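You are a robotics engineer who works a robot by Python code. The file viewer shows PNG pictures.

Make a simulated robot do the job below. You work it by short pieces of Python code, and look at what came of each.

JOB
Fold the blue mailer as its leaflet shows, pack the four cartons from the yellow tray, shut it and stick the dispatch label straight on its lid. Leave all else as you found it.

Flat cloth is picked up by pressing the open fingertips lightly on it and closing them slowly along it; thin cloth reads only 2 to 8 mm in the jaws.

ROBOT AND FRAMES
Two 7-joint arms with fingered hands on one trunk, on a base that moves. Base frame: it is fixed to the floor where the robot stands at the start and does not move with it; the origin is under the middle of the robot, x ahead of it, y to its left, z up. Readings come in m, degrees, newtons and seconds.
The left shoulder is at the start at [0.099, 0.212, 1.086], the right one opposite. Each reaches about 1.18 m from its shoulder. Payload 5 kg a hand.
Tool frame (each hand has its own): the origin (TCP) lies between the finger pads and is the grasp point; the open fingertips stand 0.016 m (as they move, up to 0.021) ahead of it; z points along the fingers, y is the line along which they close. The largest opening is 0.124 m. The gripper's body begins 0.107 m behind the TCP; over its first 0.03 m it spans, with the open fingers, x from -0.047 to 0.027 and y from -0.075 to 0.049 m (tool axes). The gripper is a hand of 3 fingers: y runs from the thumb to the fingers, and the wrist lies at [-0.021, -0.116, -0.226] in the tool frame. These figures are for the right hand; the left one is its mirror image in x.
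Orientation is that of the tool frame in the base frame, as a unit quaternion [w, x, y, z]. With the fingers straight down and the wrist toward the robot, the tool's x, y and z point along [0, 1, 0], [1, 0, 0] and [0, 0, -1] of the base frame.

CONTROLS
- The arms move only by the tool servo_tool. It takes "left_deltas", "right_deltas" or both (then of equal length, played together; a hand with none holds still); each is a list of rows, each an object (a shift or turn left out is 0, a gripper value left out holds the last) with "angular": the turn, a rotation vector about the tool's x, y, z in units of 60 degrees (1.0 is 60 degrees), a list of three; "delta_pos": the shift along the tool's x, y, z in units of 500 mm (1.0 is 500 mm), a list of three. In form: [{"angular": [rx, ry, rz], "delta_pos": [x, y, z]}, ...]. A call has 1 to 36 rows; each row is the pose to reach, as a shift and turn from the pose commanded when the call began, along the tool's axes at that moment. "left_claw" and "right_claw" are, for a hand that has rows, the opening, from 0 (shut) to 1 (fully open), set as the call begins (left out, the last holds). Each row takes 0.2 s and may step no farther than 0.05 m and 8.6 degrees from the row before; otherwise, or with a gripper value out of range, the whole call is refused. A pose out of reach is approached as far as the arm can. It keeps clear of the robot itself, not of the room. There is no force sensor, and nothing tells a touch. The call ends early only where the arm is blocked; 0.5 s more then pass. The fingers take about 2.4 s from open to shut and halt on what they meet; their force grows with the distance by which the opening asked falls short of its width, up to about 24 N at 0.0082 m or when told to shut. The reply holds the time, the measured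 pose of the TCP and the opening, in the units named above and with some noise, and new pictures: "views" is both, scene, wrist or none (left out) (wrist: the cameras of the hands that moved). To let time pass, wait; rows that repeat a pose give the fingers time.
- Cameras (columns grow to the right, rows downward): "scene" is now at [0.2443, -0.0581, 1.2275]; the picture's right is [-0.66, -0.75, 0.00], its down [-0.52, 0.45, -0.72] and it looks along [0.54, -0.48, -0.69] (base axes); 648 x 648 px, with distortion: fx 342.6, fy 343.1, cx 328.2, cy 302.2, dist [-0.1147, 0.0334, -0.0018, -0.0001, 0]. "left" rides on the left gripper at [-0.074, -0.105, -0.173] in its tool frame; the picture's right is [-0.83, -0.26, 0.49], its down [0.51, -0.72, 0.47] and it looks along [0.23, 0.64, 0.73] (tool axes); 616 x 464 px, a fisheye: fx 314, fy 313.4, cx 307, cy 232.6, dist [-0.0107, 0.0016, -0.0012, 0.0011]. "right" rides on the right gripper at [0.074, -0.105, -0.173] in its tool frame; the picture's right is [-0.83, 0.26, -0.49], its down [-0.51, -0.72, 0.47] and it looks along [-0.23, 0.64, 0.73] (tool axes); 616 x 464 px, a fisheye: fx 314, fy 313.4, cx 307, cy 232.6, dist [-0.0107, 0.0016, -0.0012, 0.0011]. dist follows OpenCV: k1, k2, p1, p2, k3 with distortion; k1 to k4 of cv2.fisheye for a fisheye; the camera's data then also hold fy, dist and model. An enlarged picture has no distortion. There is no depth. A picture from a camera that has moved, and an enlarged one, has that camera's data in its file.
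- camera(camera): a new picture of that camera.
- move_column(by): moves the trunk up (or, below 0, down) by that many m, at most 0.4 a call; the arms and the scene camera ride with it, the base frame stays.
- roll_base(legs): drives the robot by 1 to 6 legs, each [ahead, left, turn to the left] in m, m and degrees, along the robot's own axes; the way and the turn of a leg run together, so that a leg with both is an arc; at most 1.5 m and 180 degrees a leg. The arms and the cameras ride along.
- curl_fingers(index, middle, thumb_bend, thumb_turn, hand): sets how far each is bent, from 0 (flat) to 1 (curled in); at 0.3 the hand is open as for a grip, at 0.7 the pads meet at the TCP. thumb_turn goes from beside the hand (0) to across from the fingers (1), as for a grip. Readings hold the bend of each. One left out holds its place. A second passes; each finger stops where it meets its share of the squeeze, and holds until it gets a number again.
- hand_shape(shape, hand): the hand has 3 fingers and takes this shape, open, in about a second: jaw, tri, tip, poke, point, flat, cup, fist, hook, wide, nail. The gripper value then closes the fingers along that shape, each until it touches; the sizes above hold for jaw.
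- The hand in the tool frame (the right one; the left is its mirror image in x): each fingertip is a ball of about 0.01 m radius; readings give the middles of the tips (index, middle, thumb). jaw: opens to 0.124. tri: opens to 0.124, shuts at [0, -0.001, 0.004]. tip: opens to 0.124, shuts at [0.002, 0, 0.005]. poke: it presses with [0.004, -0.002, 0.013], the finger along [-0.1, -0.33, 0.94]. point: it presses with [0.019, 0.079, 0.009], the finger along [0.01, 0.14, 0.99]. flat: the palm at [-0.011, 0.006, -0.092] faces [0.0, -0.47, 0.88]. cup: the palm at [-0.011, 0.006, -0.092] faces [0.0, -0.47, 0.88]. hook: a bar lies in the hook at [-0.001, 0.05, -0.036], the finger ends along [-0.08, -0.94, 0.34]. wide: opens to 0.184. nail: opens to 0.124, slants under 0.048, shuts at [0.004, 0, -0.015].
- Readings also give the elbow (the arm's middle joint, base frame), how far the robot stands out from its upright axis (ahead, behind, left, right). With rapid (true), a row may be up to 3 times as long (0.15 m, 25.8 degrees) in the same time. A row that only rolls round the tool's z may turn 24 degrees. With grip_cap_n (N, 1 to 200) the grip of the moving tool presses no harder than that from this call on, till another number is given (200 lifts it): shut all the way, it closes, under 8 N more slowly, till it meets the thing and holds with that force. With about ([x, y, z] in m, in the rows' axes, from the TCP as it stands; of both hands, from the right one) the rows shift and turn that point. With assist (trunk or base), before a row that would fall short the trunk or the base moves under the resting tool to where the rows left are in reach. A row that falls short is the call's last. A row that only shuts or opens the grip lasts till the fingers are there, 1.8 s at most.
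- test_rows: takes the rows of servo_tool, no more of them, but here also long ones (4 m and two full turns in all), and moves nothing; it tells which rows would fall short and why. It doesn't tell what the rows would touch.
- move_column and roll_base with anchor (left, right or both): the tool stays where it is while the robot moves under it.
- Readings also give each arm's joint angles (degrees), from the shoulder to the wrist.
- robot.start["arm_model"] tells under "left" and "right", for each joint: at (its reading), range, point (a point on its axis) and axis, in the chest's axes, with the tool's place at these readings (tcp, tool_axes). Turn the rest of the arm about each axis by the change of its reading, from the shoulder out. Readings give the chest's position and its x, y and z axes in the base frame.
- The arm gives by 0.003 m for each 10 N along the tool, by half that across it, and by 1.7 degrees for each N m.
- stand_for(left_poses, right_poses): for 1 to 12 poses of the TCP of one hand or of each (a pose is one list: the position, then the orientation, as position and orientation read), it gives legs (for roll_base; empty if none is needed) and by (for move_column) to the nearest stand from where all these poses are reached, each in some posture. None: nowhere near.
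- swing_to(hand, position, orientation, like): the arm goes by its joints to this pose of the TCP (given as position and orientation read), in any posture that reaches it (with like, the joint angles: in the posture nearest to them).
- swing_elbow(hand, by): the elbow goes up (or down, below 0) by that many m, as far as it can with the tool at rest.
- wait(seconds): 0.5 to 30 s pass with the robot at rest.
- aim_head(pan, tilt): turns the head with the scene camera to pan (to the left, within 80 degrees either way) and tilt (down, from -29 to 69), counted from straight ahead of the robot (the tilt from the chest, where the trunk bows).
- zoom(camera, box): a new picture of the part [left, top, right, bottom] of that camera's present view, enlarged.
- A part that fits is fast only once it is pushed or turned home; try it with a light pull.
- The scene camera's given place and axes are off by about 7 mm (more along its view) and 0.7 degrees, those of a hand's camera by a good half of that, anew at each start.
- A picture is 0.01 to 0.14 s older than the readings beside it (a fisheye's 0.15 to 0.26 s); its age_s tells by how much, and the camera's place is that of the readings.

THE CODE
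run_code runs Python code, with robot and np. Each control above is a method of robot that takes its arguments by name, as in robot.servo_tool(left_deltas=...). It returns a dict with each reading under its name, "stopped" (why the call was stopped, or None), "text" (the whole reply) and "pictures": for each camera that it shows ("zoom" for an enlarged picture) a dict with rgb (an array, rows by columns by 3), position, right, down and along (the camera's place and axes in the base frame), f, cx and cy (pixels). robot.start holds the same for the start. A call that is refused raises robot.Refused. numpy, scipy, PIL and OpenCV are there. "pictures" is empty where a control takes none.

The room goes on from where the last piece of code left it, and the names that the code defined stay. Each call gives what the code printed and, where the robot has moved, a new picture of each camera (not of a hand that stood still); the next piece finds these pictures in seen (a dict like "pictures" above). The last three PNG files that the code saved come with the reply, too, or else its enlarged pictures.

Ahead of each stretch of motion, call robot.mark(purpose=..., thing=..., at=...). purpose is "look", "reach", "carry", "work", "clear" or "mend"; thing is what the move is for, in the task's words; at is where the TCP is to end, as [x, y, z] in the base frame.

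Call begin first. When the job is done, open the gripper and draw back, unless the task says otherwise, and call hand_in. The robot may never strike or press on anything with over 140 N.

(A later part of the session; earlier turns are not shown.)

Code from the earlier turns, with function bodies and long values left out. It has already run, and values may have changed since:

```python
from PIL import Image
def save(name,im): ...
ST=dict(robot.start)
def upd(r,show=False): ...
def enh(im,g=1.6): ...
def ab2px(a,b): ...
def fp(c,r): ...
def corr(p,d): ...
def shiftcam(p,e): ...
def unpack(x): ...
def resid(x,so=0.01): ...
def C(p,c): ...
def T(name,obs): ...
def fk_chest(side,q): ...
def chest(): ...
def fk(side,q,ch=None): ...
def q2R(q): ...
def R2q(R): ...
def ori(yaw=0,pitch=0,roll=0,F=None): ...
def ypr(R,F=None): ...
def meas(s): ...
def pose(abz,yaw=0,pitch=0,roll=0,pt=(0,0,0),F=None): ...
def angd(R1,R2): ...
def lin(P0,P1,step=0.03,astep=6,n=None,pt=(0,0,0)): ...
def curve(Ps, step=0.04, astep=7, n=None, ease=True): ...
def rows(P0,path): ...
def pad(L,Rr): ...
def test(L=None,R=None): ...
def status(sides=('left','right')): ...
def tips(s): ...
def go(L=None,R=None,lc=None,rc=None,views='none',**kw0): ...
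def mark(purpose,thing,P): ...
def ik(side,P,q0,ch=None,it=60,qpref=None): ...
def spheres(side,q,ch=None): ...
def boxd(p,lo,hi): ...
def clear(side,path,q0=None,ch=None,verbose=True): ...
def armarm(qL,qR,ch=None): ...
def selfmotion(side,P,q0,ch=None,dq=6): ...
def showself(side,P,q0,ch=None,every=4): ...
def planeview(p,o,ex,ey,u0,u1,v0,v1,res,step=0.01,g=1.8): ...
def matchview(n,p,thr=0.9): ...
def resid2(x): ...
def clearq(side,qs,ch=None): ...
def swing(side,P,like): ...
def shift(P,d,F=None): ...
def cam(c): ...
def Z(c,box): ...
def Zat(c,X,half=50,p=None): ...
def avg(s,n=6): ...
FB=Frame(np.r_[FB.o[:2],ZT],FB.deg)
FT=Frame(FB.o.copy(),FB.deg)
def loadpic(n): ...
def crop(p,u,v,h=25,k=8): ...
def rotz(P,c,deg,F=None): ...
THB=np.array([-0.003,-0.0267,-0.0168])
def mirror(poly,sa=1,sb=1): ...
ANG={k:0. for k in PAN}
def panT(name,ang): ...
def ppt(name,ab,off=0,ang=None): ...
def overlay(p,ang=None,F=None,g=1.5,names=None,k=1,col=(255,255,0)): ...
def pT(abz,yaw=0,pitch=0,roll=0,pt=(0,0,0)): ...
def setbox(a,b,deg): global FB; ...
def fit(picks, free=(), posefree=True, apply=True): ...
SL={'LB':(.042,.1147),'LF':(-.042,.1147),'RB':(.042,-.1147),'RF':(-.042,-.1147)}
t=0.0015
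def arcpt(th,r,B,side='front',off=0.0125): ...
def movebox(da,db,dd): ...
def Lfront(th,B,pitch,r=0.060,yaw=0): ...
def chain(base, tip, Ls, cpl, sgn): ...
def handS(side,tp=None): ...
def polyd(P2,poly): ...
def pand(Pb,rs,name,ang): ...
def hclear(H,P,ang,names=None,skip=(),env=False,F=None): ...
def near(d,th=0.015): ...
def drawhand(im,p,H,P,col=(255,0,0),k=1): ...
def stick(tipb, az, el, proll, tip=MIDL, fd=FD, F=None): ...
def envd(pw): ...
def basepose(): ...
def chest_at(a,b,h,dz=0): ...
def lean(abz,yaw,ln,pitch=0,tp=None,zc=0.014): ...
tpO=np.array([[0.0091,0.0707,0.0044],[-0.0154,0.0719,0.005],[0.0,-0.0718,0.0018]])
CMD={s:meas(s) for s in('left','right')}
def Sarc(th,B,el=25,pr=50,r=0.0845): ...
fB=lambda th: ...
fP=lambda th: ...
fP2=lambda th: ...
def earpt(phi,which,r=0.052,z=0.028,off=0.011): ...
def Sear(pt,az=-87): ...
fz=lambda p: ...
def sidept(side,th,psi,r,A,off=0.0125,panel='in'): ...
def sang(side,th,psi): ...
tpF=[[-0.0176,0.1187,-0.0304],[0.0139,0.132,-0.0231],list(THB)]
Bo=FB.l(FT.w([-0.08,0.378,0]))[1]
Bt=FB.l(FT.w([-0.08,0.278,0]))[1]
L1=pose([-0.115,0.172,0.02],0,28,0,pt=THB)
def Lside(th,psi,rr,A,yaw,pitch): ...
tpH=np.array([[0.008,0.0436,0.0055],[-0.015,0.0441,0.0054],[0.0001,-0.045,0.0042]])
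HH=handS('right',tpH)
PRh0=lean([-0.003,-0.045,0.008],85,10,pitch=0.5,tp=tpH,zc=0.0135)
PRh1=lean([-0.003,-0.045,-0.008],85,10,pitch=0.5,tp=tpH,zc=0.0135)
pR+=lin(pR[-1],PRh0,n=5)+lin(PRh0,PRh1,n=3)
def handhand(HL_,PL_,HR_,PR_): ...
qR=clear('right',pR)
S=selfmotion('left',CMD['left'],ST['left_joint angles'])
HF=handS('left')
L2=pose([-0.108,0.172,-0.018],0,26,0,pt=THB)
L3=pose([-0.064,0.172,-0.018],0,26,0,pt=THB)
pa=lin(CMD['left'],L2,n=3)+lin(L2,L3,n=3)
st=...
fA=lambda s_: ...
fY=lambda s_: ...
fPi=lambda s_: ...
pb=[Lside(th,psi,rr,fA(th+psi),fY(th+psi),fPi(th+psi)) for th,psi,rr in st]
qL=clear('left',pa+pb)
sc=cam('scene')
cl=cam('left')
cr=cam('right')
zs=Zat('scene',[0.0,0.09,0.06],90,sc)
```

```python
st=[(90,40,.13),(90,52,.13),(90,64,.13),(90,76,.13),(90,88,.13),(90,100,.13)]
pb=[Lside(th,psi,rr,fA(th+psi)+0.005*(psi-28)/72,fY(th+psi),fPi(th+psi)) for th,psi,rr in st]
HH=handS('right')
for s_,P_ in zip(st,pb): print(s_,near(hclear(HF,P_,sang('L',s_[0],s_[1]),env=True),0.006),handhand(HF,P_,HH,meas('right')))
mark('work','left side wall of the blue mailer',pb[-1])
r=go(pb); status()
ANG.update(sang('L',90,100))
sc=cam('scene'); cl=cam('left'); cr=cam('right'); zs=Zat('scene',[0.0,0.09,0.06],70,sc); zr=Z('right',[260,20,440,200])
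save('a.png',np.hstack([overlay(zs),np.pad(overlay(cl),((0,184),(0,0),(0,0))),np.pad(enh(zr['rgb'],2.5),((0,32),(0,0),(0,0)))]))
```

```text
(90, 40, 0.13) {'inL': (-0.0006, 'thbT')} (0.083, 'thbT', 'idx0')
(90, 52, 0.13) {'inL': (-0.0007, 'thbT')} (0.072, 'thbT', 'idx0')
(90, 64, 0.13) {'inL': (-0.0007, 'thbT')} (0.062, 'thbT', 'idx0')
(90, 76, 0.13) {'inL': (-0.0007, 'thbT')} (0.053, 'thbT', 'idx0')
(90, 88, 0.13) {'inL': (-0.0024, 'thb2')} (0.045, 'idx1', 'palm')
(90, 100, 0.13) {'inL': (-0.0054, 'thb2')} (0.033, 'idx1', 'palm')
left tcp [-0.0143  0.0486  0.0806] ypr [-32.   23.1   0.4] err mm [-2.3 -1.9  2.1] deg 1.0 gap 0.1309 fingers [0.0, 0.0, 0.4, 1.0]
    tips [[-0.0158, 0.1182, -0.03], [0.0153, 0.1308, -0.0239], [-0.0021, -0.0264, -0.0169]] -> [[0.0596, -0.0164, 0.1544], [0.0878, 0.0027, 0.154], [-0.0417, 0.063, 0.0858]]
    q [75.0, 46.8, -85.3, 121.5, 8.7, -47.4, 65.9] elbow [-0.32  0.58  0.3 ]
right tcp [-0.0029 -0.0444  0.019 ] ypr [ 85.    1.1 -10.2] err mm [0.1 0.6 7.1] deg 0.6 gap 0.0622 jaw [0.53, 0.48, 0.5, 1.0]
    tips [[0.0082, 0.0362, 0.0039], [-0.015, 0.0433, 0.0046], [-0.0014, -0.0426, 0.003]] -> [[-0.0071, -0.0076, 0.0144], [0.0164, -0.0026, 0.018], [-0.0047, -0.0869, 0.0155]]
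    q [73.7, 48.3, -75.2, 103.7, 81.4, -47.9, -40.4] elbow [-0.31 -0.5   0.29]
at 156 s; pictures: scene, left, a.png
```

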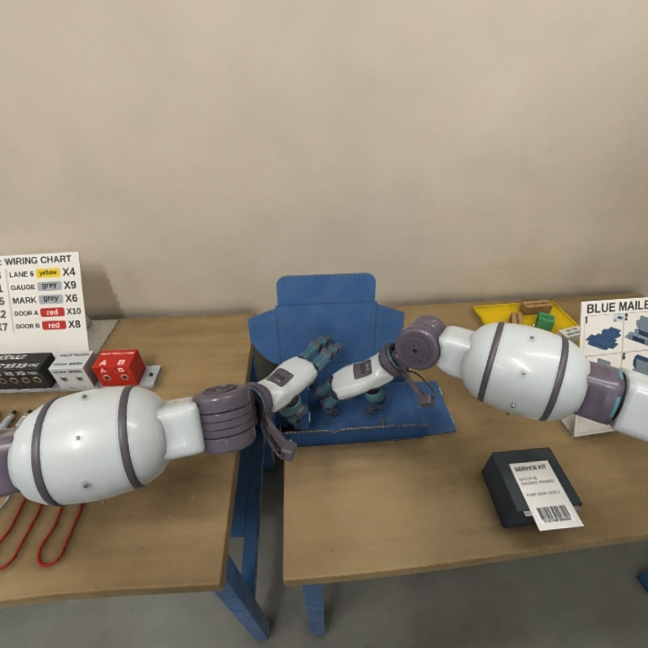

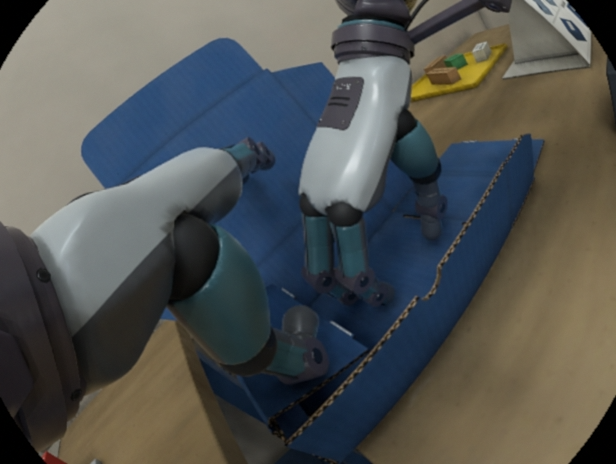

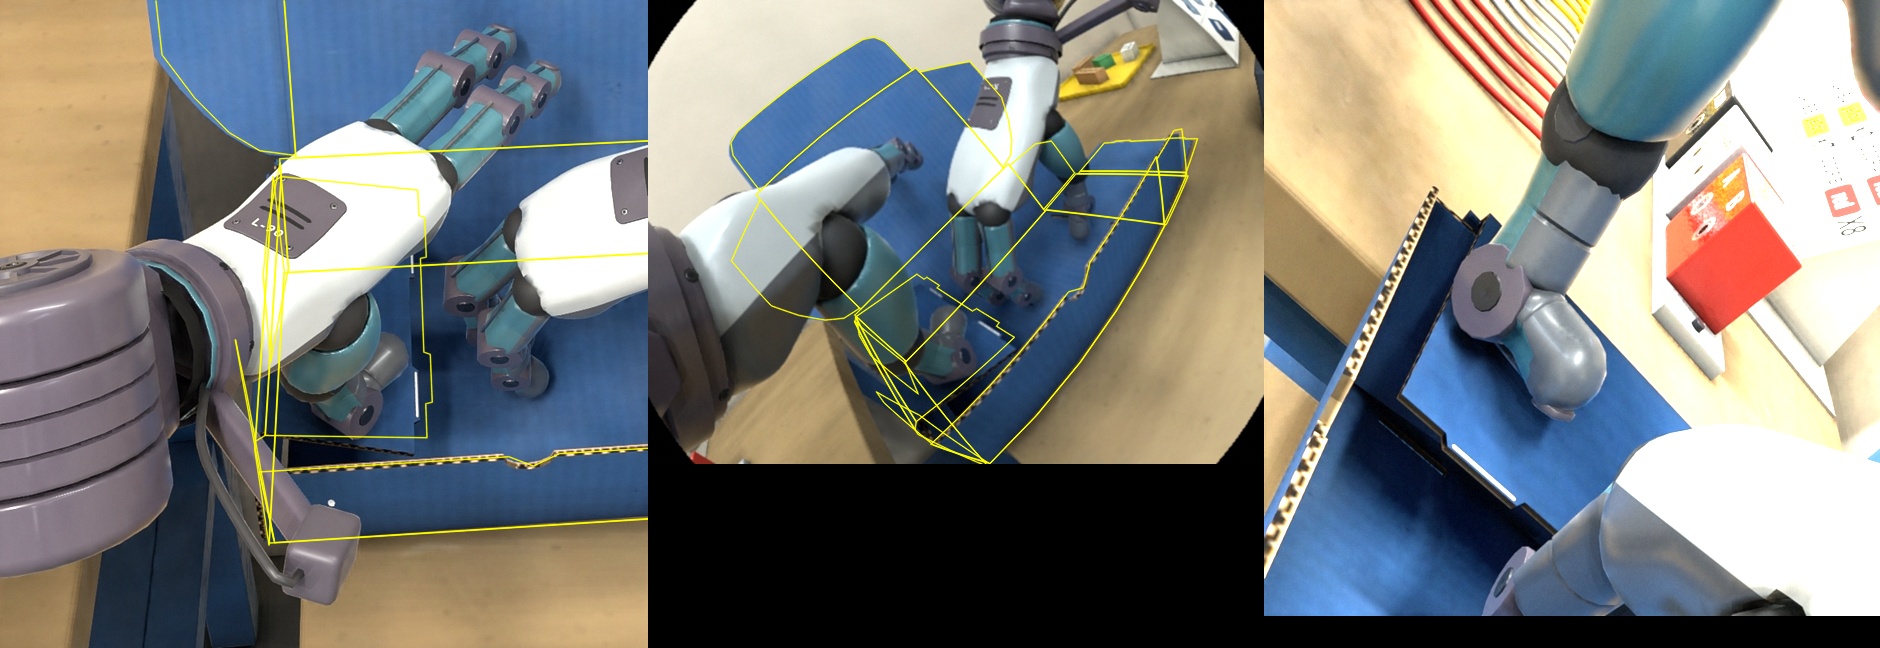

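```python
z1=Z('left',[240,374,330,464])
Lr=pose([-0.03,0.20,0.165],-60,28,0,pt=THB)
pc=curve([CMD['left'],Lside(90,65,.13,-0.042,-33,25),Lside(85,25,.13,-0.04,-40,27),pose([-0.035,0.16,0.15],-50,28,0,pt=THB),Lr],step=0.025)
clear('left',pc)
mark('clear','left side wall of the blue mailer',Lr)
r=go(pc); status(['left'])
ANG.update(sang('L',55,55))
sc=cam('scene'); cl=cam('left'); zs=Zat('scene',[0.0,0.11,0.06],70,sc)
save('a.png',np.hstack([np.pad(enh(z1['rgb'],2.8),((0,32),(0,0),(0,0))),overlay(zs),np.pad(overlay(cl),((0,184),(0,0),(0,0)))]))
```

```text
left ikerr 0.0002 qend [ 125.   57. -136.  115.   48.    9.   36.] {}
left tcp [-0.0115  0.1749  0.1624] ypr [-59.8  28.5   0. ] err mm [ 0.2  0.7 -0.3] deg 0.5 gap 0.1312 fingers [0.0, 0.0, 0.4, 1.0]
    tips [[-0.0158, 0.1182, -0.03], [0.0153, 0.1308, -0.0239], [-0.0033, -0.0272, -0.0175]] -> [[0.0198, 0.0895, 0.2451], [0.0538, 0.0931, 0.2458], [-0.0306, 0.2012, 0.1648]]
    q [123.7, 58.4, -133.9, 115.2, 44.1, 7.7, 38.3] elbow [-0.35  0.65  0.53]
at 158 s; pictures: scene, left, a.png
```

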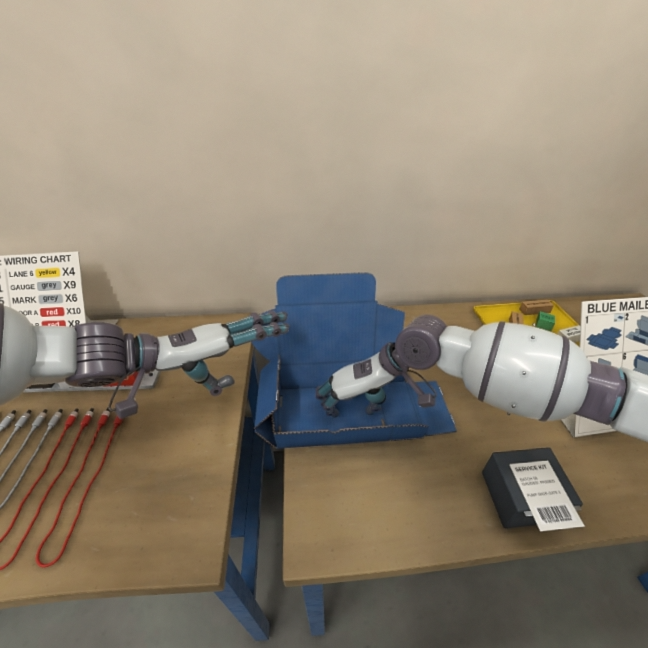

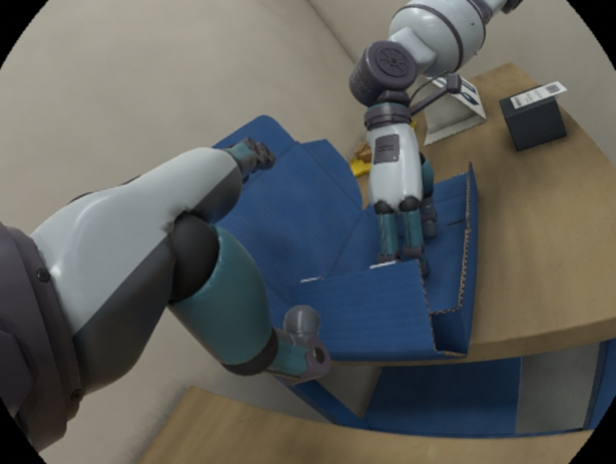

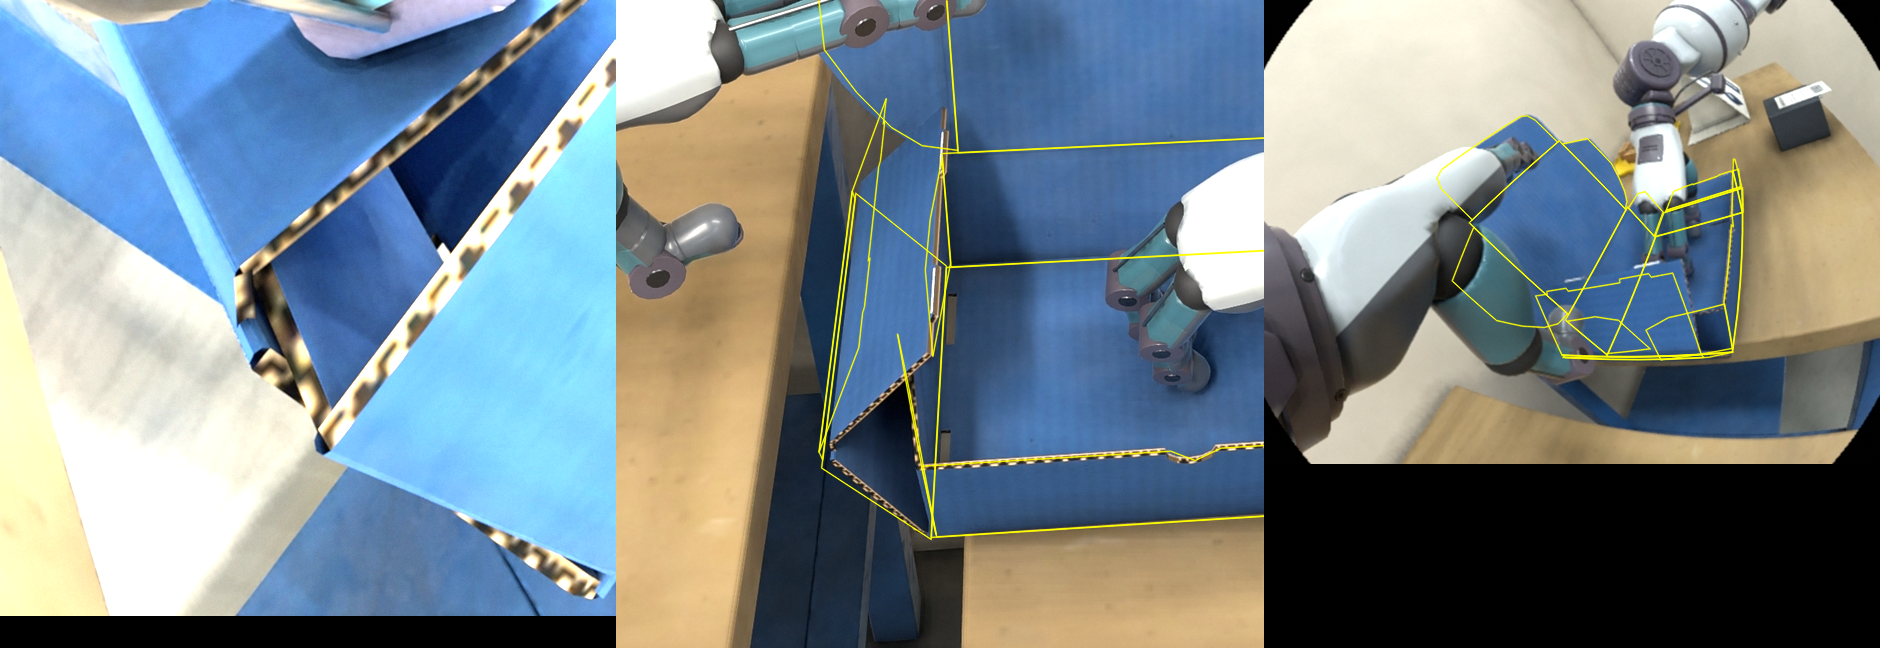

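```python
ANG.update(outL=59,spL=15,inL=60)
fit([(zs,'outL',(-.08,.1945),0,(833-616,461)),(zs,'inL',(-.076,.2005),0,(831-616,446)),(zs,'inL',(-.0735,.2715),0,(932-616,354)),(zs,'inL',(.0735,.2715),0,(945-616,109)),(cl,'inL',(-.0735,.2715),0,(419,260)),(cl,'inL',(-.076,.2005),0,(436,350))],free=['outL','spL','inL'],posefree=False)
def jawtips(gap,side='left'):
    h=gap/2+0.0105; sg=1 if side=='right' else -1
    return np.array([[0.008*sg,h-0.001,0.005],[-0.0155*sg,h-0.0005,0.0052],[0,-h-0.0005,0.004]])
def pinchpose(side,fing,pitch,gap,A=0.0,yaw=None,roll=0):
    # fing: (B,z) of the fingertip centres
    yaw=(-90 if side=='left' else 90) if yaw is None else yaw; tp=jawtips(gap,side)
    return pose([A,fing[0],fing[1]],yaw,pitch,roll,pt=tp[:2].mean(0))
def sang2(side,th,p1,p2): return dict(ANG,**{'out'+side:th,'sp'+side:p1,'in'+side:p2})
def inpt(side,th,p1,p2,r,off=0.011): return ppt('in'+side,(0,(0.2005+r)*(1 if side=='L' else -1)),-off,sang2(side,th,p1,p2))[1:]
g0=0.052; HJ=handS('left',jawtips(g0))
sq=[(59,15,59,32),(68,17,61,32),(77,20,64,32),(86,22,68,32),(90,25,75,31),(90,28,84,20),(90,33,90,8)]
for th,p1_,p2_,pi_ in sq:
    P_=pinchpose('left',inpt('L',th,p1_,p2_,0.045),pi_,g0)
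    print((th,p1_,p2_),FB.l(jawtips(g0)@P_[1].T+P_[0]).round(3)[1:].tolist(),near(hclear(HJ,P_,sang2('L',th,p1_,p2_),env=True),0.008),handhand(HJ,P_,HH,meas('right')))
S=selfmotion('left',CMD['left'],ST['left_joint angles'])
Pst=pinchpose('left',inpt('L',59,15,59,0.045,off=0.03),32,g0)
for q in S[::5]:
    qs=clear('left',lin(CMD['left'],Pst)+lin(Pst,pinchpose('left',(0.103,0.033),0,0.01)),q0=q,verbose=False)
    print(q.round(0),FT.l(fk('left',q)[2][3]).round(2),'->',qs[len(qs)//2].round(0),qs[-1].round(0))
```

```text
pose [-0.0125  0.1743 -0.6635] {'outL': 60.1, 'spL': 10.3, 'inL': 61.6} res mm [0.4 1.3 2.7 1.2 2.6 2.3]
(59, 15, 59) [[0.012, 0.137, 0.111], [-0.004, 0.2, 0.073]] {'inL': (-0.0002, 'midT')} (0.101, 'midT', 'mid1')
(68, 17, 61) [[0.012, 0.117, 0.11], [-0.004, 0.18, 0.073]] {'inL': (-0.0001, 'midT')} (0.082, 'midT', 'mid1')
(77, 20, 64) [[0.012, 0.097, 0.105], [-0.004, 0.16, 0.067]] {'inL': (-0.0, 'midT')} (0.062, 'midT', 'mid1')
(86, 22, 68) [[0.012, 0.079, 0.095], [-0.004, 0.142, 0.058]] {'feL': (0.0003, 'thbT'), 'outL': (0.005, 'thbT'), 'inL': (-0.0, 'idxT')} (0.042, 'midT', 'mid1')
(90, 25, 75) [[0.012, 0.071, 0.084], [-0.004, 0.135, 0.047]] {'feL': (-0.0039, 'thbT'), 'beL': (0.0078, 'thbT'), 'outL': (0.0017, 'thbT'), 'inL': (-0.0001, 'idxT')} (0.03, 'midT', 'mid1')
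(90, 28, 84) [[0.012, 0.072, 0.074], [-0.004, 0.141, 0.05]] {'feL': (-0.0014, 'thbT'), 'outL': (0.0076, 'thbT'), 'inL': (-0.0001, 'idxT')} (0.024, 'mid2', 'mid1')
(90, 33, 90) [[0.012, 0.073, 0.065], [-0.004, 0.146, 0.056]] {'feL': (0.0028, 'thbT'), 'inL': (-0.0001, 'idxT')} (0.016, 'mid2', 'mid1')
[  43.  -18.   29.  115. -139.  114.  119.] [-0.4   0.3   0.08] -> [  43.    2.   12.   93. -112.  114.  112.] [  43.    3.   -6.   96. -134.  111.  115.]
[  36.   -4.   16.  115. -125.  101.  131.] [-0.43  0.42  0.04] -> [  43.    3.   11.   93. -111.  113.  112.] [  43.    4.   -7.   96. -133.  110.  116.]
[  33.   13.    4.  115. -114.   85.  140.] [-0.46  0.55  0.04] -> [ 42.  16.  -3.  93. -97.  99. 116.] [  46.   16.  -20.   96. -119.   99.  124.]
[  34.   30.   -9.  115. -105.   68.  147.] [-0.47  0.67  0.09] -> [ 44.  29. -17.  93. -85.  85. 116.] [  52.   27.  -34.   96. -109.   87.  129.]
[ 40.  46. -24. 115. -97.  51. 151.] [-0.46  0.77  0.18] -> [ 49.  39. -31.  93. -75.  74. 114.] [  59.   34.  -47.   96. -100.   77.  132.]
[ 52.  57. -44. 115. -90.  36. 152.] [-0.44  0.82  0.26] -> [ 57.  46. -44.  93. -65.  65. 111.] [ 68.  39. -61.  96. -93.  68. 133.]
[ 68.  63. -65. 115. -83.  26. 151.] [-0.42  0.85  0.34] -> [ 66.  50. -59.  93. -56.  58. 106.] [ 78.  42. -76.  96. -85.  59. 133.]
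[ 85.  65. -85. 115. -75.  18. 146.] [-0.41  0.85  0.39] -> [ 74.  53. -72.  93. -47.  53. 101.] [ 89.  43. -90.  96. -78.  51. 132.]
[ 100.   64. -103.  115.  -61.   11.  136.] [-0.39  0.85  0.44] -> [ 81.  54. -81.  93. -41.  50.  97.] [  96.   43. -101.   96.  -71.   45.  129.]
[ 109.   63. -114.  115.  -41.    8.  119.] [-0.38  0.85  0.47] -> [ 88.  54. -92.  93. -33.  47.  92.] [ 106.   40. -114.   96.  -61.   38.  125.]
[ 114.   62. -121.  115.  -20.    6.   99.] [-0.37  0.84  0.49] -> [  99.   53. -107.   93.  -21.   44.   83.] [ 117.   35. -131.   96.  -41.   29.  112.]
[ 117.   61. -125.  115.    1.    6.   79.] [-0.37  0.84  0.5 ] -> [ 110.   50. -123.   93.   -6.   42.   72.] [ 124.   28. -144.   96.  -16.   24.   93.]
[ 121.   60. -130.  115.   23.    6.   59.] [-0.36  0.84  0.52] -> [ 119.   44. -138.   93.   12.   42.   59.] [ 125.   26. -147.   96.   -8.   24.   86.]
[ 125.   58. -135.  115.   44.    8.   39.] [-0.35  0.83  0.54] -> [ 124.   40. -147.   93.   23.   44.   50.] [ 125.   26. -147.   96.   -8.   24.   86.]
[ 131.   54. -144.  115.   65.   13.   21.] [-0.34  0.81  0.57] -> [ 124.   40. -147.   93.   23.   44.   50.] [ 125.   26. -147.   96.   -8.   24.   86.]
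at 158 s; pictures: none, as the robot has not moved
```

```python
HO=handS('left',tpO*[-1,1,1])
Ph=pinchpose('left',(0.185,0.155),26,g0)
for seed in ([75,52,-72,93,125,-55,-75],[65,50,-58,93,120,-60,-70],[85,54,-88,93,135,-48,-85]):
    qb,er=ik('left',Ph,seed); qa=np.array(ST['left_joint angles']); qs=[qa+(qb-qa)*u for u in np.linspace(0,1,11)]
    print(qb.round(0),er<1e-3,FT.l(fk('left',qb)[2][3]).round(2)); print(np.array([FB.l(fk('left',q)[0]) for q in qs[::2]]).round(3).tolist())
    print([near(hclear(HO,fk('left',q)[:2],ANG,env=True),0.03) for q in qs[::2]]); clearq('left',qs)
    qq=clear('left',lin(Ph,pinchpose('left',(0.071,0.084),31,g0))+lin(pinchpose('left',(0.071,0.084),31,g0),pinchpose('left',(0.103,0.033),0,0.01)),q0=qb)
```

```text
[ 75.  57. -67.  94. 133. -58. -77.] True [-0.37  0.82  0.34]
[[-0.013, 0.175, 0.163], [0.045, 0.192, 0.144], [0.063, 0.211, 0.121], [0.051, 0.22, 0.106], [0.024, 0.219, 0.111], [-0.004, 0.219, 0.144]]
[{}, {'lid': (0.0296, 'midT'), 'duL': (0.0096, 'midT')}, {'lid': (0.0297, 'idxT'), 'inL': (0.0273, 'idxT'), 'duL': (-0.0103, 'mid2')}, {'inL': (0.0116, 'idxT'), 'duL': (-0.0034, 'midT')}, {'inL': (0.0156, 'idxT')}, {}]
{'table': (0.096, 'tcp', 7), 'other': (0.045, 'tcp', 7)}
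left ikerr 0.0000 qend [ 88.  43. -89.  96. 102. -51. -48.] {}
[ 66.  54. -54.  94. 125. -63. -72.] True [-0.38  0.81  0.29]
[[-0.013, 0.175, 0.163], [0.047, 0.18, 0.148], [0.069, 0.191, 0.129], [0.058, 0.198, 0.115], [0.029, 0.204, 0.118], [-0.004, 0.219, 0.144]]
[{}, {'lid': (0.0186, 'midT'), 'duL': (0.0087, 'midT')}, {'lid': (0.0099, 'idxT'), 'inL': (0.023, 'idxT'), 'duL': (-0.0104, 'mid2')}, {'lid': (0.0164, 'mid2'), 'inL': (0.0036, 'idxT'), 'duL': (-0.0078, 'midT')}, {'inL': (0.0097, 'idxT')}, {}]
{'table': (0.088, 'tcp', 6), 'other': (0.054, 'tcp', 7)}
left ikerr 0.0000 qend [ 77.  42. -74.  96.  94. -60. -47.] {}
[ 87.  58. -84.  94. 143. -53. -83.] True [-0.36  0.82  0.38]
[[-0.013, 0.175, 0.163], [0.042, 0.205, 0.14], [0.057, 0.232, 0.114], [0.043, 0.241, 0.098], [0.017, 0.233, 0.105], [-0.004, 0.219, 0.144]]
[{}, {'duL': (0.0107, 'midT')}, {'duL': (-0.0054, 'mid2')}, {'outL': (0.0298, 'idxT'), 'spL': (0.0238, 'idxT'), 'inL': (0.0209, 'idxT'), 'duL': (0.0096, 'mid2')}, {'inL': (0.0216, 'idxT')}, {}]
{'table': (0.107, 'tcp', 8), 'other': (0.038, 'tcp', 7)}
left ikerr 0.0000 qend [ 102.   42. -109.   96.  114.  -41.  -53.] {}
at 158 s; pictures: none, as the robot has not moved
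```

```python
mark('reach','left side wall of the blue mailer',Pst)
r=upd(robot.swing_elbow(hand='left',by=-0.08))
r=upd(robot.hand_shape(shape='jaw',hand='left')); status(['left'])
pa=curve([CMD['left'],pinchpose('left',(0.175,0.15),28,g0),pinchpose('left',inpt('L',60,10,62,0.045,off=0.018),32,g0)],step=0.025)
sq=[(64,11,63,32),(71,13,65,32),(78,15,68,32),(85,17,72,32),(90,20,78,31),(90,22,88,24),(90,25,97,15)]
pb=[pinchpose('left',inpt('L',th,p1_,p2_,0.045),pi_,g0) for th,p1_,p2_,pi_ in sq]
pb=curve([pa[-1]]+pb,step=0.012,astep=6,ease=False)
qL=clear('left',pa+pb); print([q.round(0).tolist() for q in qL[::5]]); armarm(qL,[np.array(ST['right_joint angles'])])
for P_ in pa[::2]: print(near(hclear(HO,P_,ANG,env=True),0.015),near(hclear(HJ,P_,ANG,env=True),0.015))
```

```text
left tcp [-0.0107  0.1749  0.1629] ypr [-59.7  28.1   0.1] err mm [1.  0.7 0.2] deg 0.3 gap 0.1184 jaw [0.29, 0.28, 0.33, 1.0]
    tips [[-0.0083, 0.0729, 0.002], [0.0151, 0.0768, 0.005], [0.0038, -0.0707, 0.0018]] -> [[0.015, 0.1144, 0.1955], [0.0377, 0.122, 0.1947], [-0.0384, 0.2299, 0.128]]
    q [105.8, 63.9, -110.3, 115.3, -52.0, 8.6, 128.8] elbow [-0.38  0.67  0.46]
left ikerr 0.0002 qend [  95.   47. -100.   96.  -50.   39.  109.] {}
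[[96.0, 65.0, -97.0, 112.0, -48.0, 18.0, 121.0], [85.0, 57.0, -85.0, 93.0, -33.0, 52.0, 93.0], [82.0, 52.0, -85.0, 93.0, -32.0, 47.0, 90.0], [85.0, 48.0, -90.0, 93.0, -39.0, 42.0, 96.0]]
arm-arm (np.float64(0.087), 'back', 'back', 17)
{} {}
{} {}
{} {}
{} {}
at 162 s; pictures: scene, left
```

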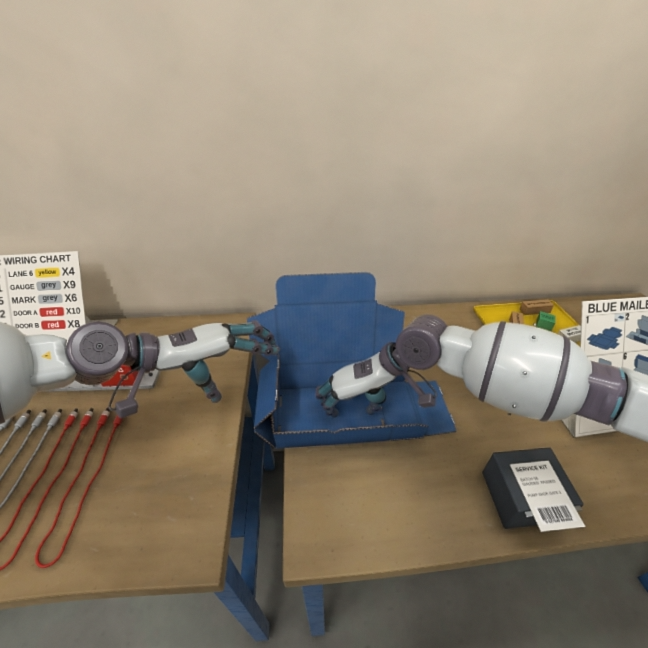

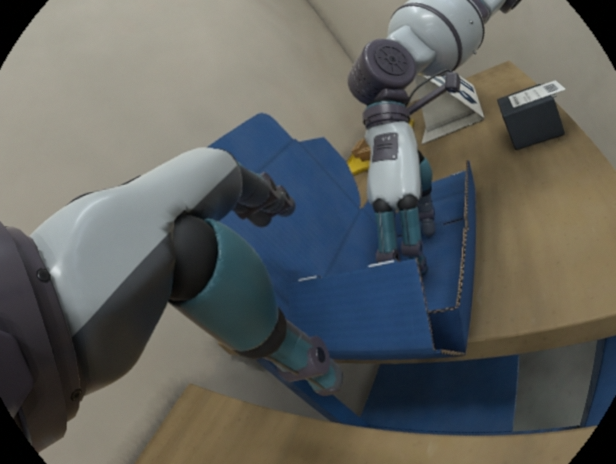

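```python
mark('work','left side wall of the blue mailer',pb[-1])
r=go(pa+pb,lc=g0/0.124); status()
ANG.update(sang2('L',88,25,97))
def look3(X=(0.0,0.1,0.05),half=60,zl=None,zr=None):
    global sc,cl,cr,zs,zL_,zR_
    sc=cam('scene'); cl=cam('left'); cr=cam('right'); zs=Zat('scene',X,half,sc); zL_=Zat('left',X,zl or 130,cl); zR_=Zat('right',X,zr or 100,cr)
    save('a.png',np.hstack([overlay(zs,g=1.8)[16:632],overlay(zL_,g=2),overlay(zR_,g=2.2)]))
look3()
```

```text
left tcp [-0.0032  0.1083  0.0623] ypr [-90.2  15.2   0.4] err mm [ 0.6 -1.6  0.2] deg 0.5 gap 0.053 jaw [0.53, 0.53, 0.53, 1.0]
    tips [[-0.008, 0.0361, 0.0048], [0.0148, 0.0358, 0.005], [0.0005, -0.0368, 0.0031]] -> [[-0.0113, 0.0722, 0.0671], [0.0115, 0.0724, 0.067], [-0.0026, 0.143, 0.0497]]
    q [95.4, 46.2, -101.6, 95.3, -47.6, 38.5, 107.5] elbow [-0.27  0.58  0.4 ]
right tcp [-0.0024 -0.0446  0.019 ] ypr [ 85.    1.1 -10.2] err mm [0.6 0.4 7.1] deg 0.6 gap 0.0636 jaw [0.52, 0.48, 0.5, 1.0]
    tips [[0.0083, 0.0379, 0.004], [-0.015, 0.0433, 0.0046], [-0.0011, -0.0439, 0.0026]] -> [[-0.0066, -0.0061, 0.0143], [0.0168, -0.0028, 0.018], [-0.0047, -0.0884, 0.0158]]
    q [73.8, 48.3, -75.2, 103.8, 81.4, -48.0, -40.4] elbow [-0.31 -0.5   0.3 ]
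at 166 s; pictures: scene, left, a.png
```

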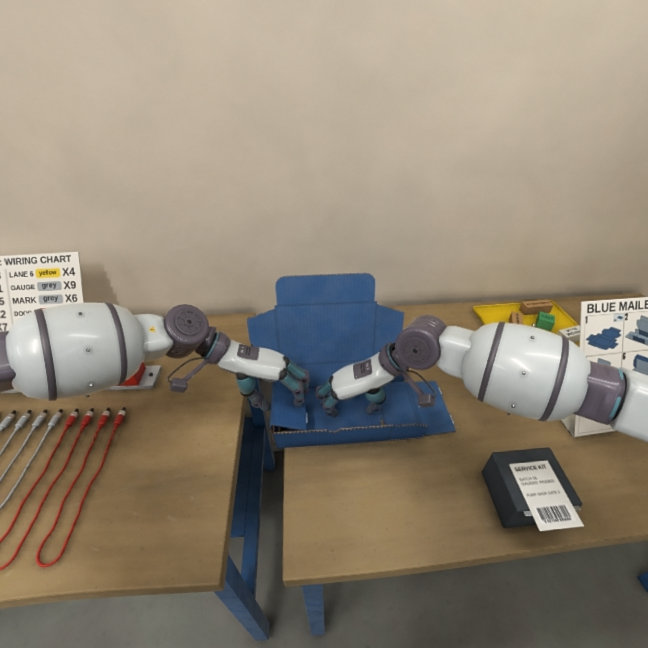

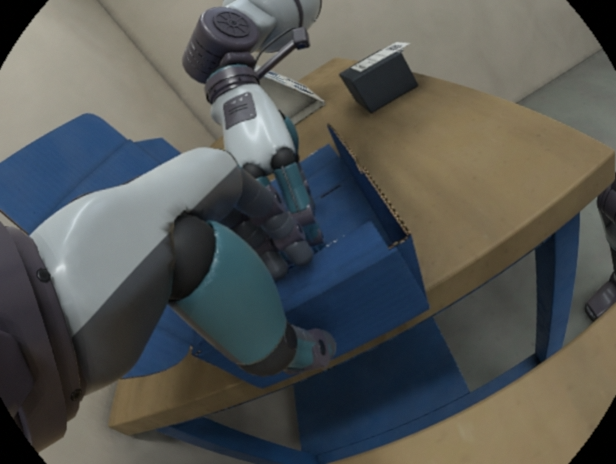

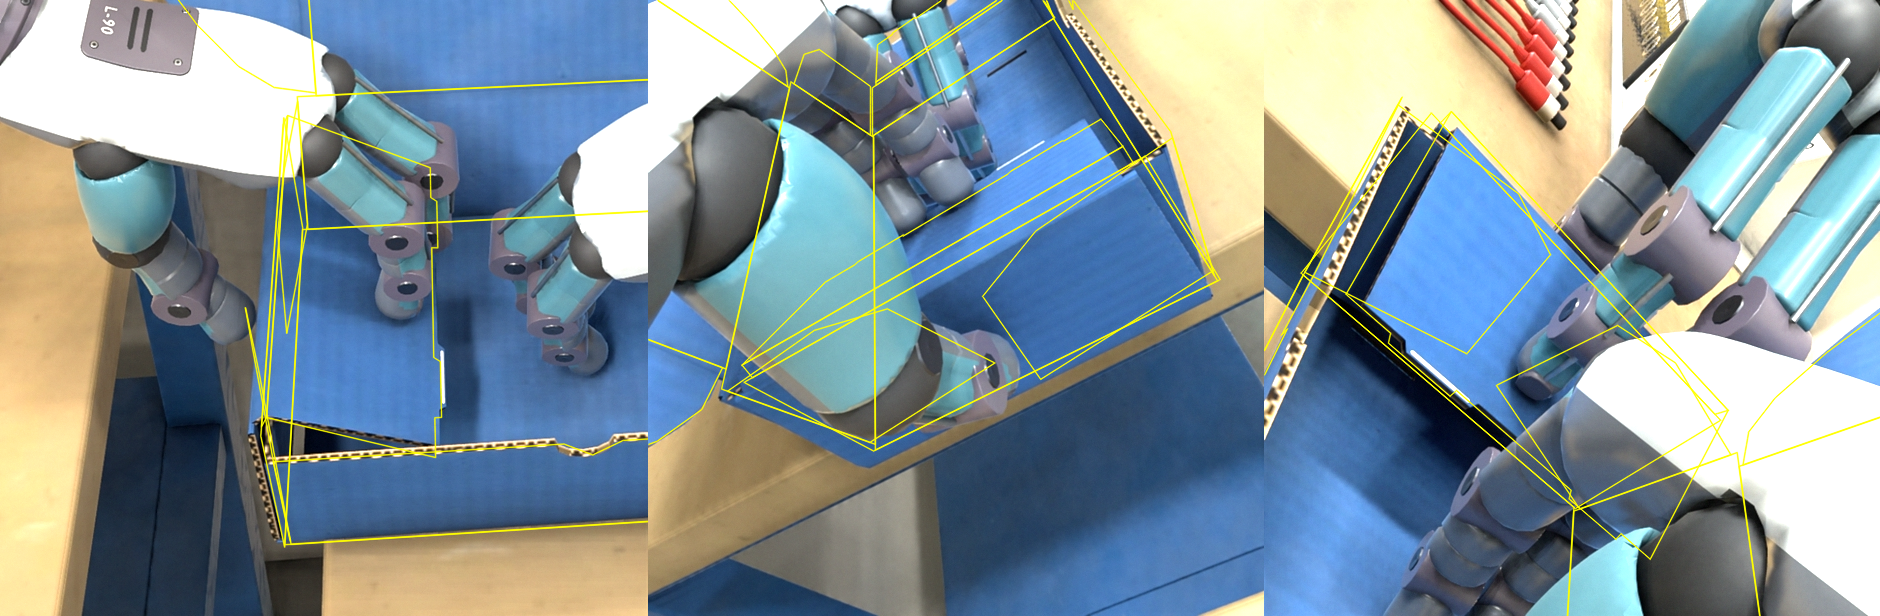

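```python
o=16
fit([(zs,'outL',(-.08,.1205),0,(274,538+o)),(zs,'outL',(-.08,.1945),0,(253,434+o)),(zs,'front',(-.1525,.118),0,(267,461+o)),(zs,'front',(-.1525,.011),0,(556,444+o)),(zs,'inL',(-.0735,.2715),0,(436,445+o)),(zs,'inL',(-.076,.2005),0,(258,420+o)),
 (zL_,'outL',(-.08,.1205),-t,(1212-648,296)),(zL_,'outL',(.08,.1205),-t,(866-648,467)),(zL_,'front',(-.1525,.118),0,(1162-648,152)),(zL_,'base',SL['RF'],t,(1007-648,63)),
 (zR_,'front',(-.1525,.118),0,(1406-1264,108)),(zR_,'inL',(-.0735,.2715),0,(1349-1264,294)),(cr,'base',SL['RF'],t,(225,373)),(cr,'base',SL['RB'],t,(330,407))],free=['outL','spL','inL','front'])
print(tips('left'))
```

```text
pose [-0.0086  0.1774 -0.4726] {'outL': 86.4, 'spL': 69.9, 'inL': 49.9, 'front': 80.3} res mm [1.3 2.9 1.6 2.1 0.7 2.5 1.9 0.6 3.6 6.2 2.3 3.  2.3 2.5]
[[-0.015   0.0691  0.0671]
 [ 0.0078  0.0692  0.067 ]
 [-0.006   0.1398  0.0497]]
at 166 s; pictures: none, as the robot has not moved
```

```python
def thumbpose(side,thb,pitch,gap,A=0.0):
    return pose([A,thb[0],thb[1]],-90 if side=='left' else 90,pitch,0,pt=jawtips(gap,side)[2])
PA=thumbpose('left',(0.135,0.042),3,0.030); PB=thumbpose('left',(0.1328,0.035),0,0.009)
print(FB.l(PA[0]),FB.l(PB[0]),handhand(handS('left',jawtips(0.03)),PA,HH,meas('right')))
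mark('work','left side wall of the blue mailer',PB)
r=go(lin(CMD['left'],PA,n=4),lc=0.030/0.124); status(['left'])
ANG.update(sang2('L',88,60,88)); look3(); im1=np.array(Image.open('a.png'))
r=go(lin(CMD['left'],PB,n=4)+[PB],lc=0.0,grip_cap_n=14); status()
ANG.update(sang2('L',90,90,90)); look3(); save('a.png',np.vstack([im1,np.array(Image.open('a.png'))]))
```

```text
[-0.      0.1092  0.0474] [0.     0.1173 0.039 ] (0.019, 'mid1', 'mid1')
left tcp [-0.0002  0.105   0.0505] ypr [-89.9   3.4   0.1] err mm [-0.2 -4.2  3.1] deg 0.5 gap 0.046 jaw [0.55, 0.54, 0.57, 1.0]
    tips [[-0.0091, 0.033, 0.0045], [0.0161, 0.0352, 0.004], [0.0002, -0.0307, 0.0026]] -> [[-0.0092, 0.0718, 0.048], [0.016, 0.0697, 0.0487], [-0.0001, 0.1355, 0.0461]]
    q [103.8, 41.3, -111.3, 95.4, -57.9, 37.8, 121.2] elbow [-0.24  0.55  0.45]
left tcp [0.0012 0.1106 0.0473] ypr [-90.    1.1   0.5] err mm [ 1.2 -6.7  8.3] deg 1.2 gap 0.048 jaw [0.53, 0.52, 0.57, 1.0]
    tips [[-0.0094, 0.0344, 0.0057], [0.0151, 0.037, 0.0048], [-0.0004, -0.0305, 0.0024]] -> [[-0.0081, 0.0761, 0.0422], [0.0164, 0.0736, 0.0433], [0.0009, 0.1411, 0.0443]]
    q [105.3, 40.6, -113.1, 95.5, -59.9, 37.9, 123.4] elbow [-0.23  0.54  0.45]
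right tcp [-0.0062 -0.0489  0.0187] ypr [ 84.7   1.1 -10.4] err mm [ 0.9 -0.7  6.8] deg 0.8 gap 0.0633 jaw [0.51, 0.48, 0.5, 1.0]
    tips [[0.0068, 0.0386, 0.0043], [-0.015, 0.0433, 0.0046], [-0.0004, -0.0425, 0.003]] -> [[-0.0085, -0.0098, 0.014], [0.0133, -0.0072, 0.0177], [-0.0091, -0.0912, 0.015]]
    q [73.7, 48.3, -75.2, 103.7, 81.2, -47.8, -40.3] elbow [-0.32 -0.5   0.3 ]
at 174 s; pictures: scene, left, a.png
```

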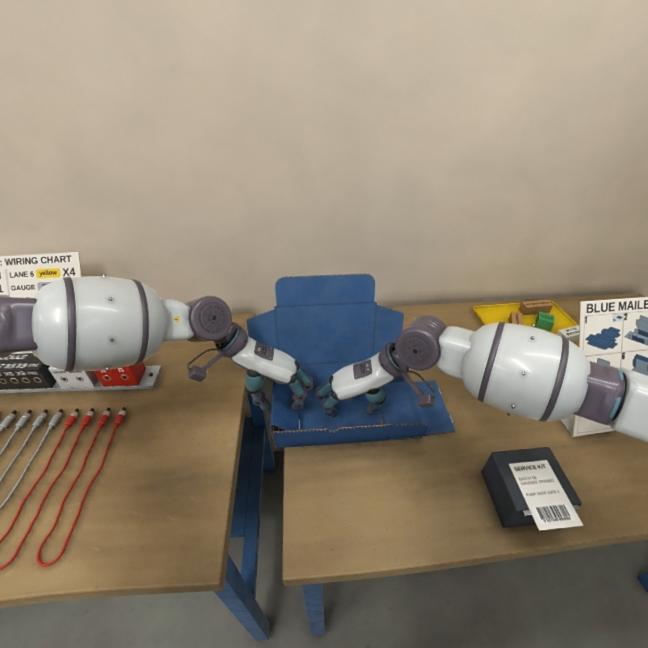

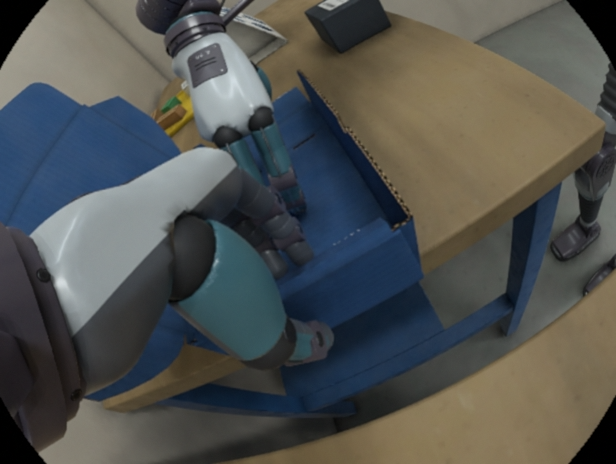

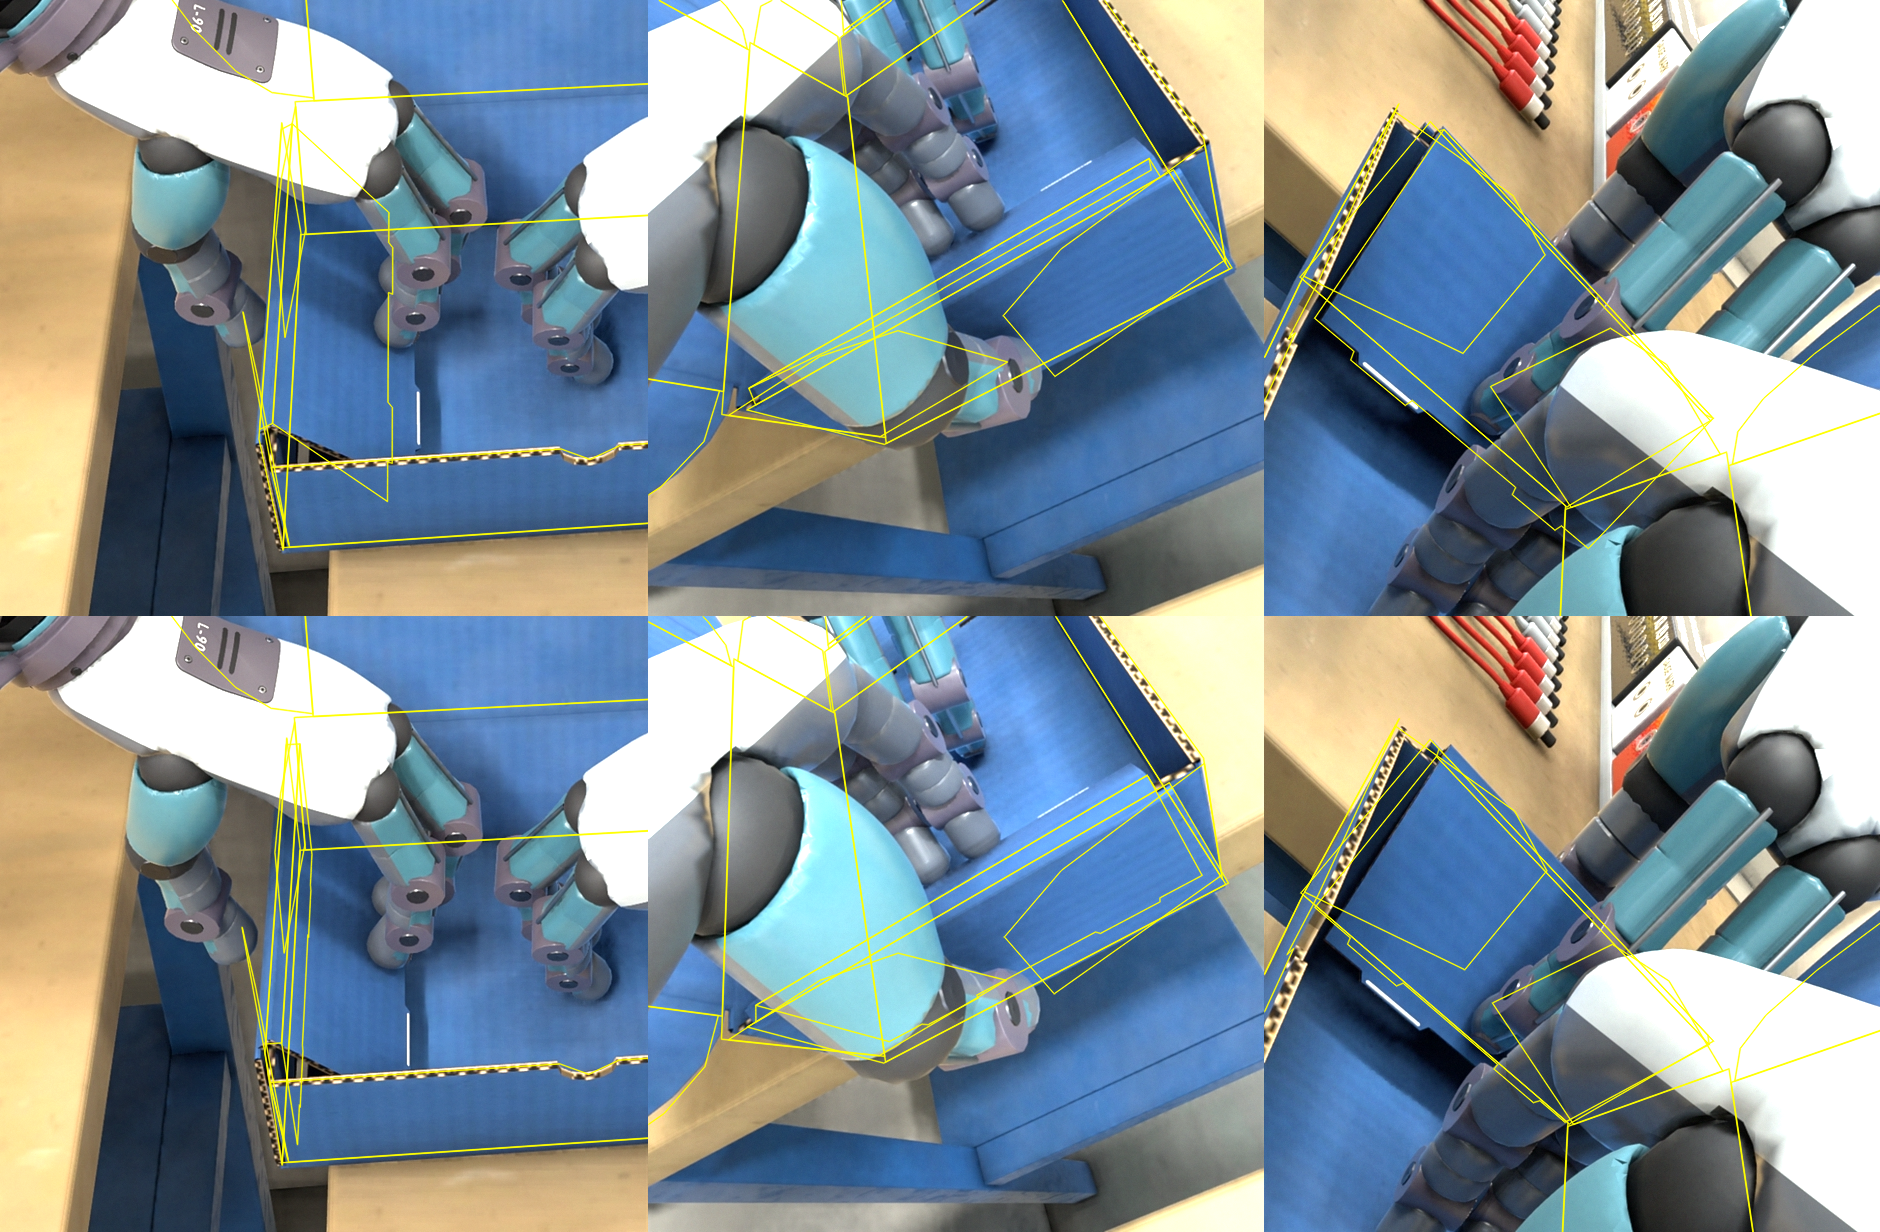

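```python
X=ppt('spL',(-0.076,0.197),0); z1=Zat('scene',X,14,sc); z2=Zat('right',X,25,cr); z3=Zat('left',X,30,cl)
X=ppt('spL',(0.076,0.197),0); z4=Zat('left',X,40,cl)
save('a.png',np.vstack([np.hstack([enh(z1['rgb'],2.4)[16:632,16:632],enh(z2['rgb'],3.2)]),np.hstack([enh(z3['rgb'],2.6),enh(z4['rgb'],2.6)])]))
save('b.png',np.hstack([enh(zs['rgb'],2.2)[16:632],enh(zR_['rgb'],3.2)]))
```

```text
at 178 s; pictures: a.png, b.png
```

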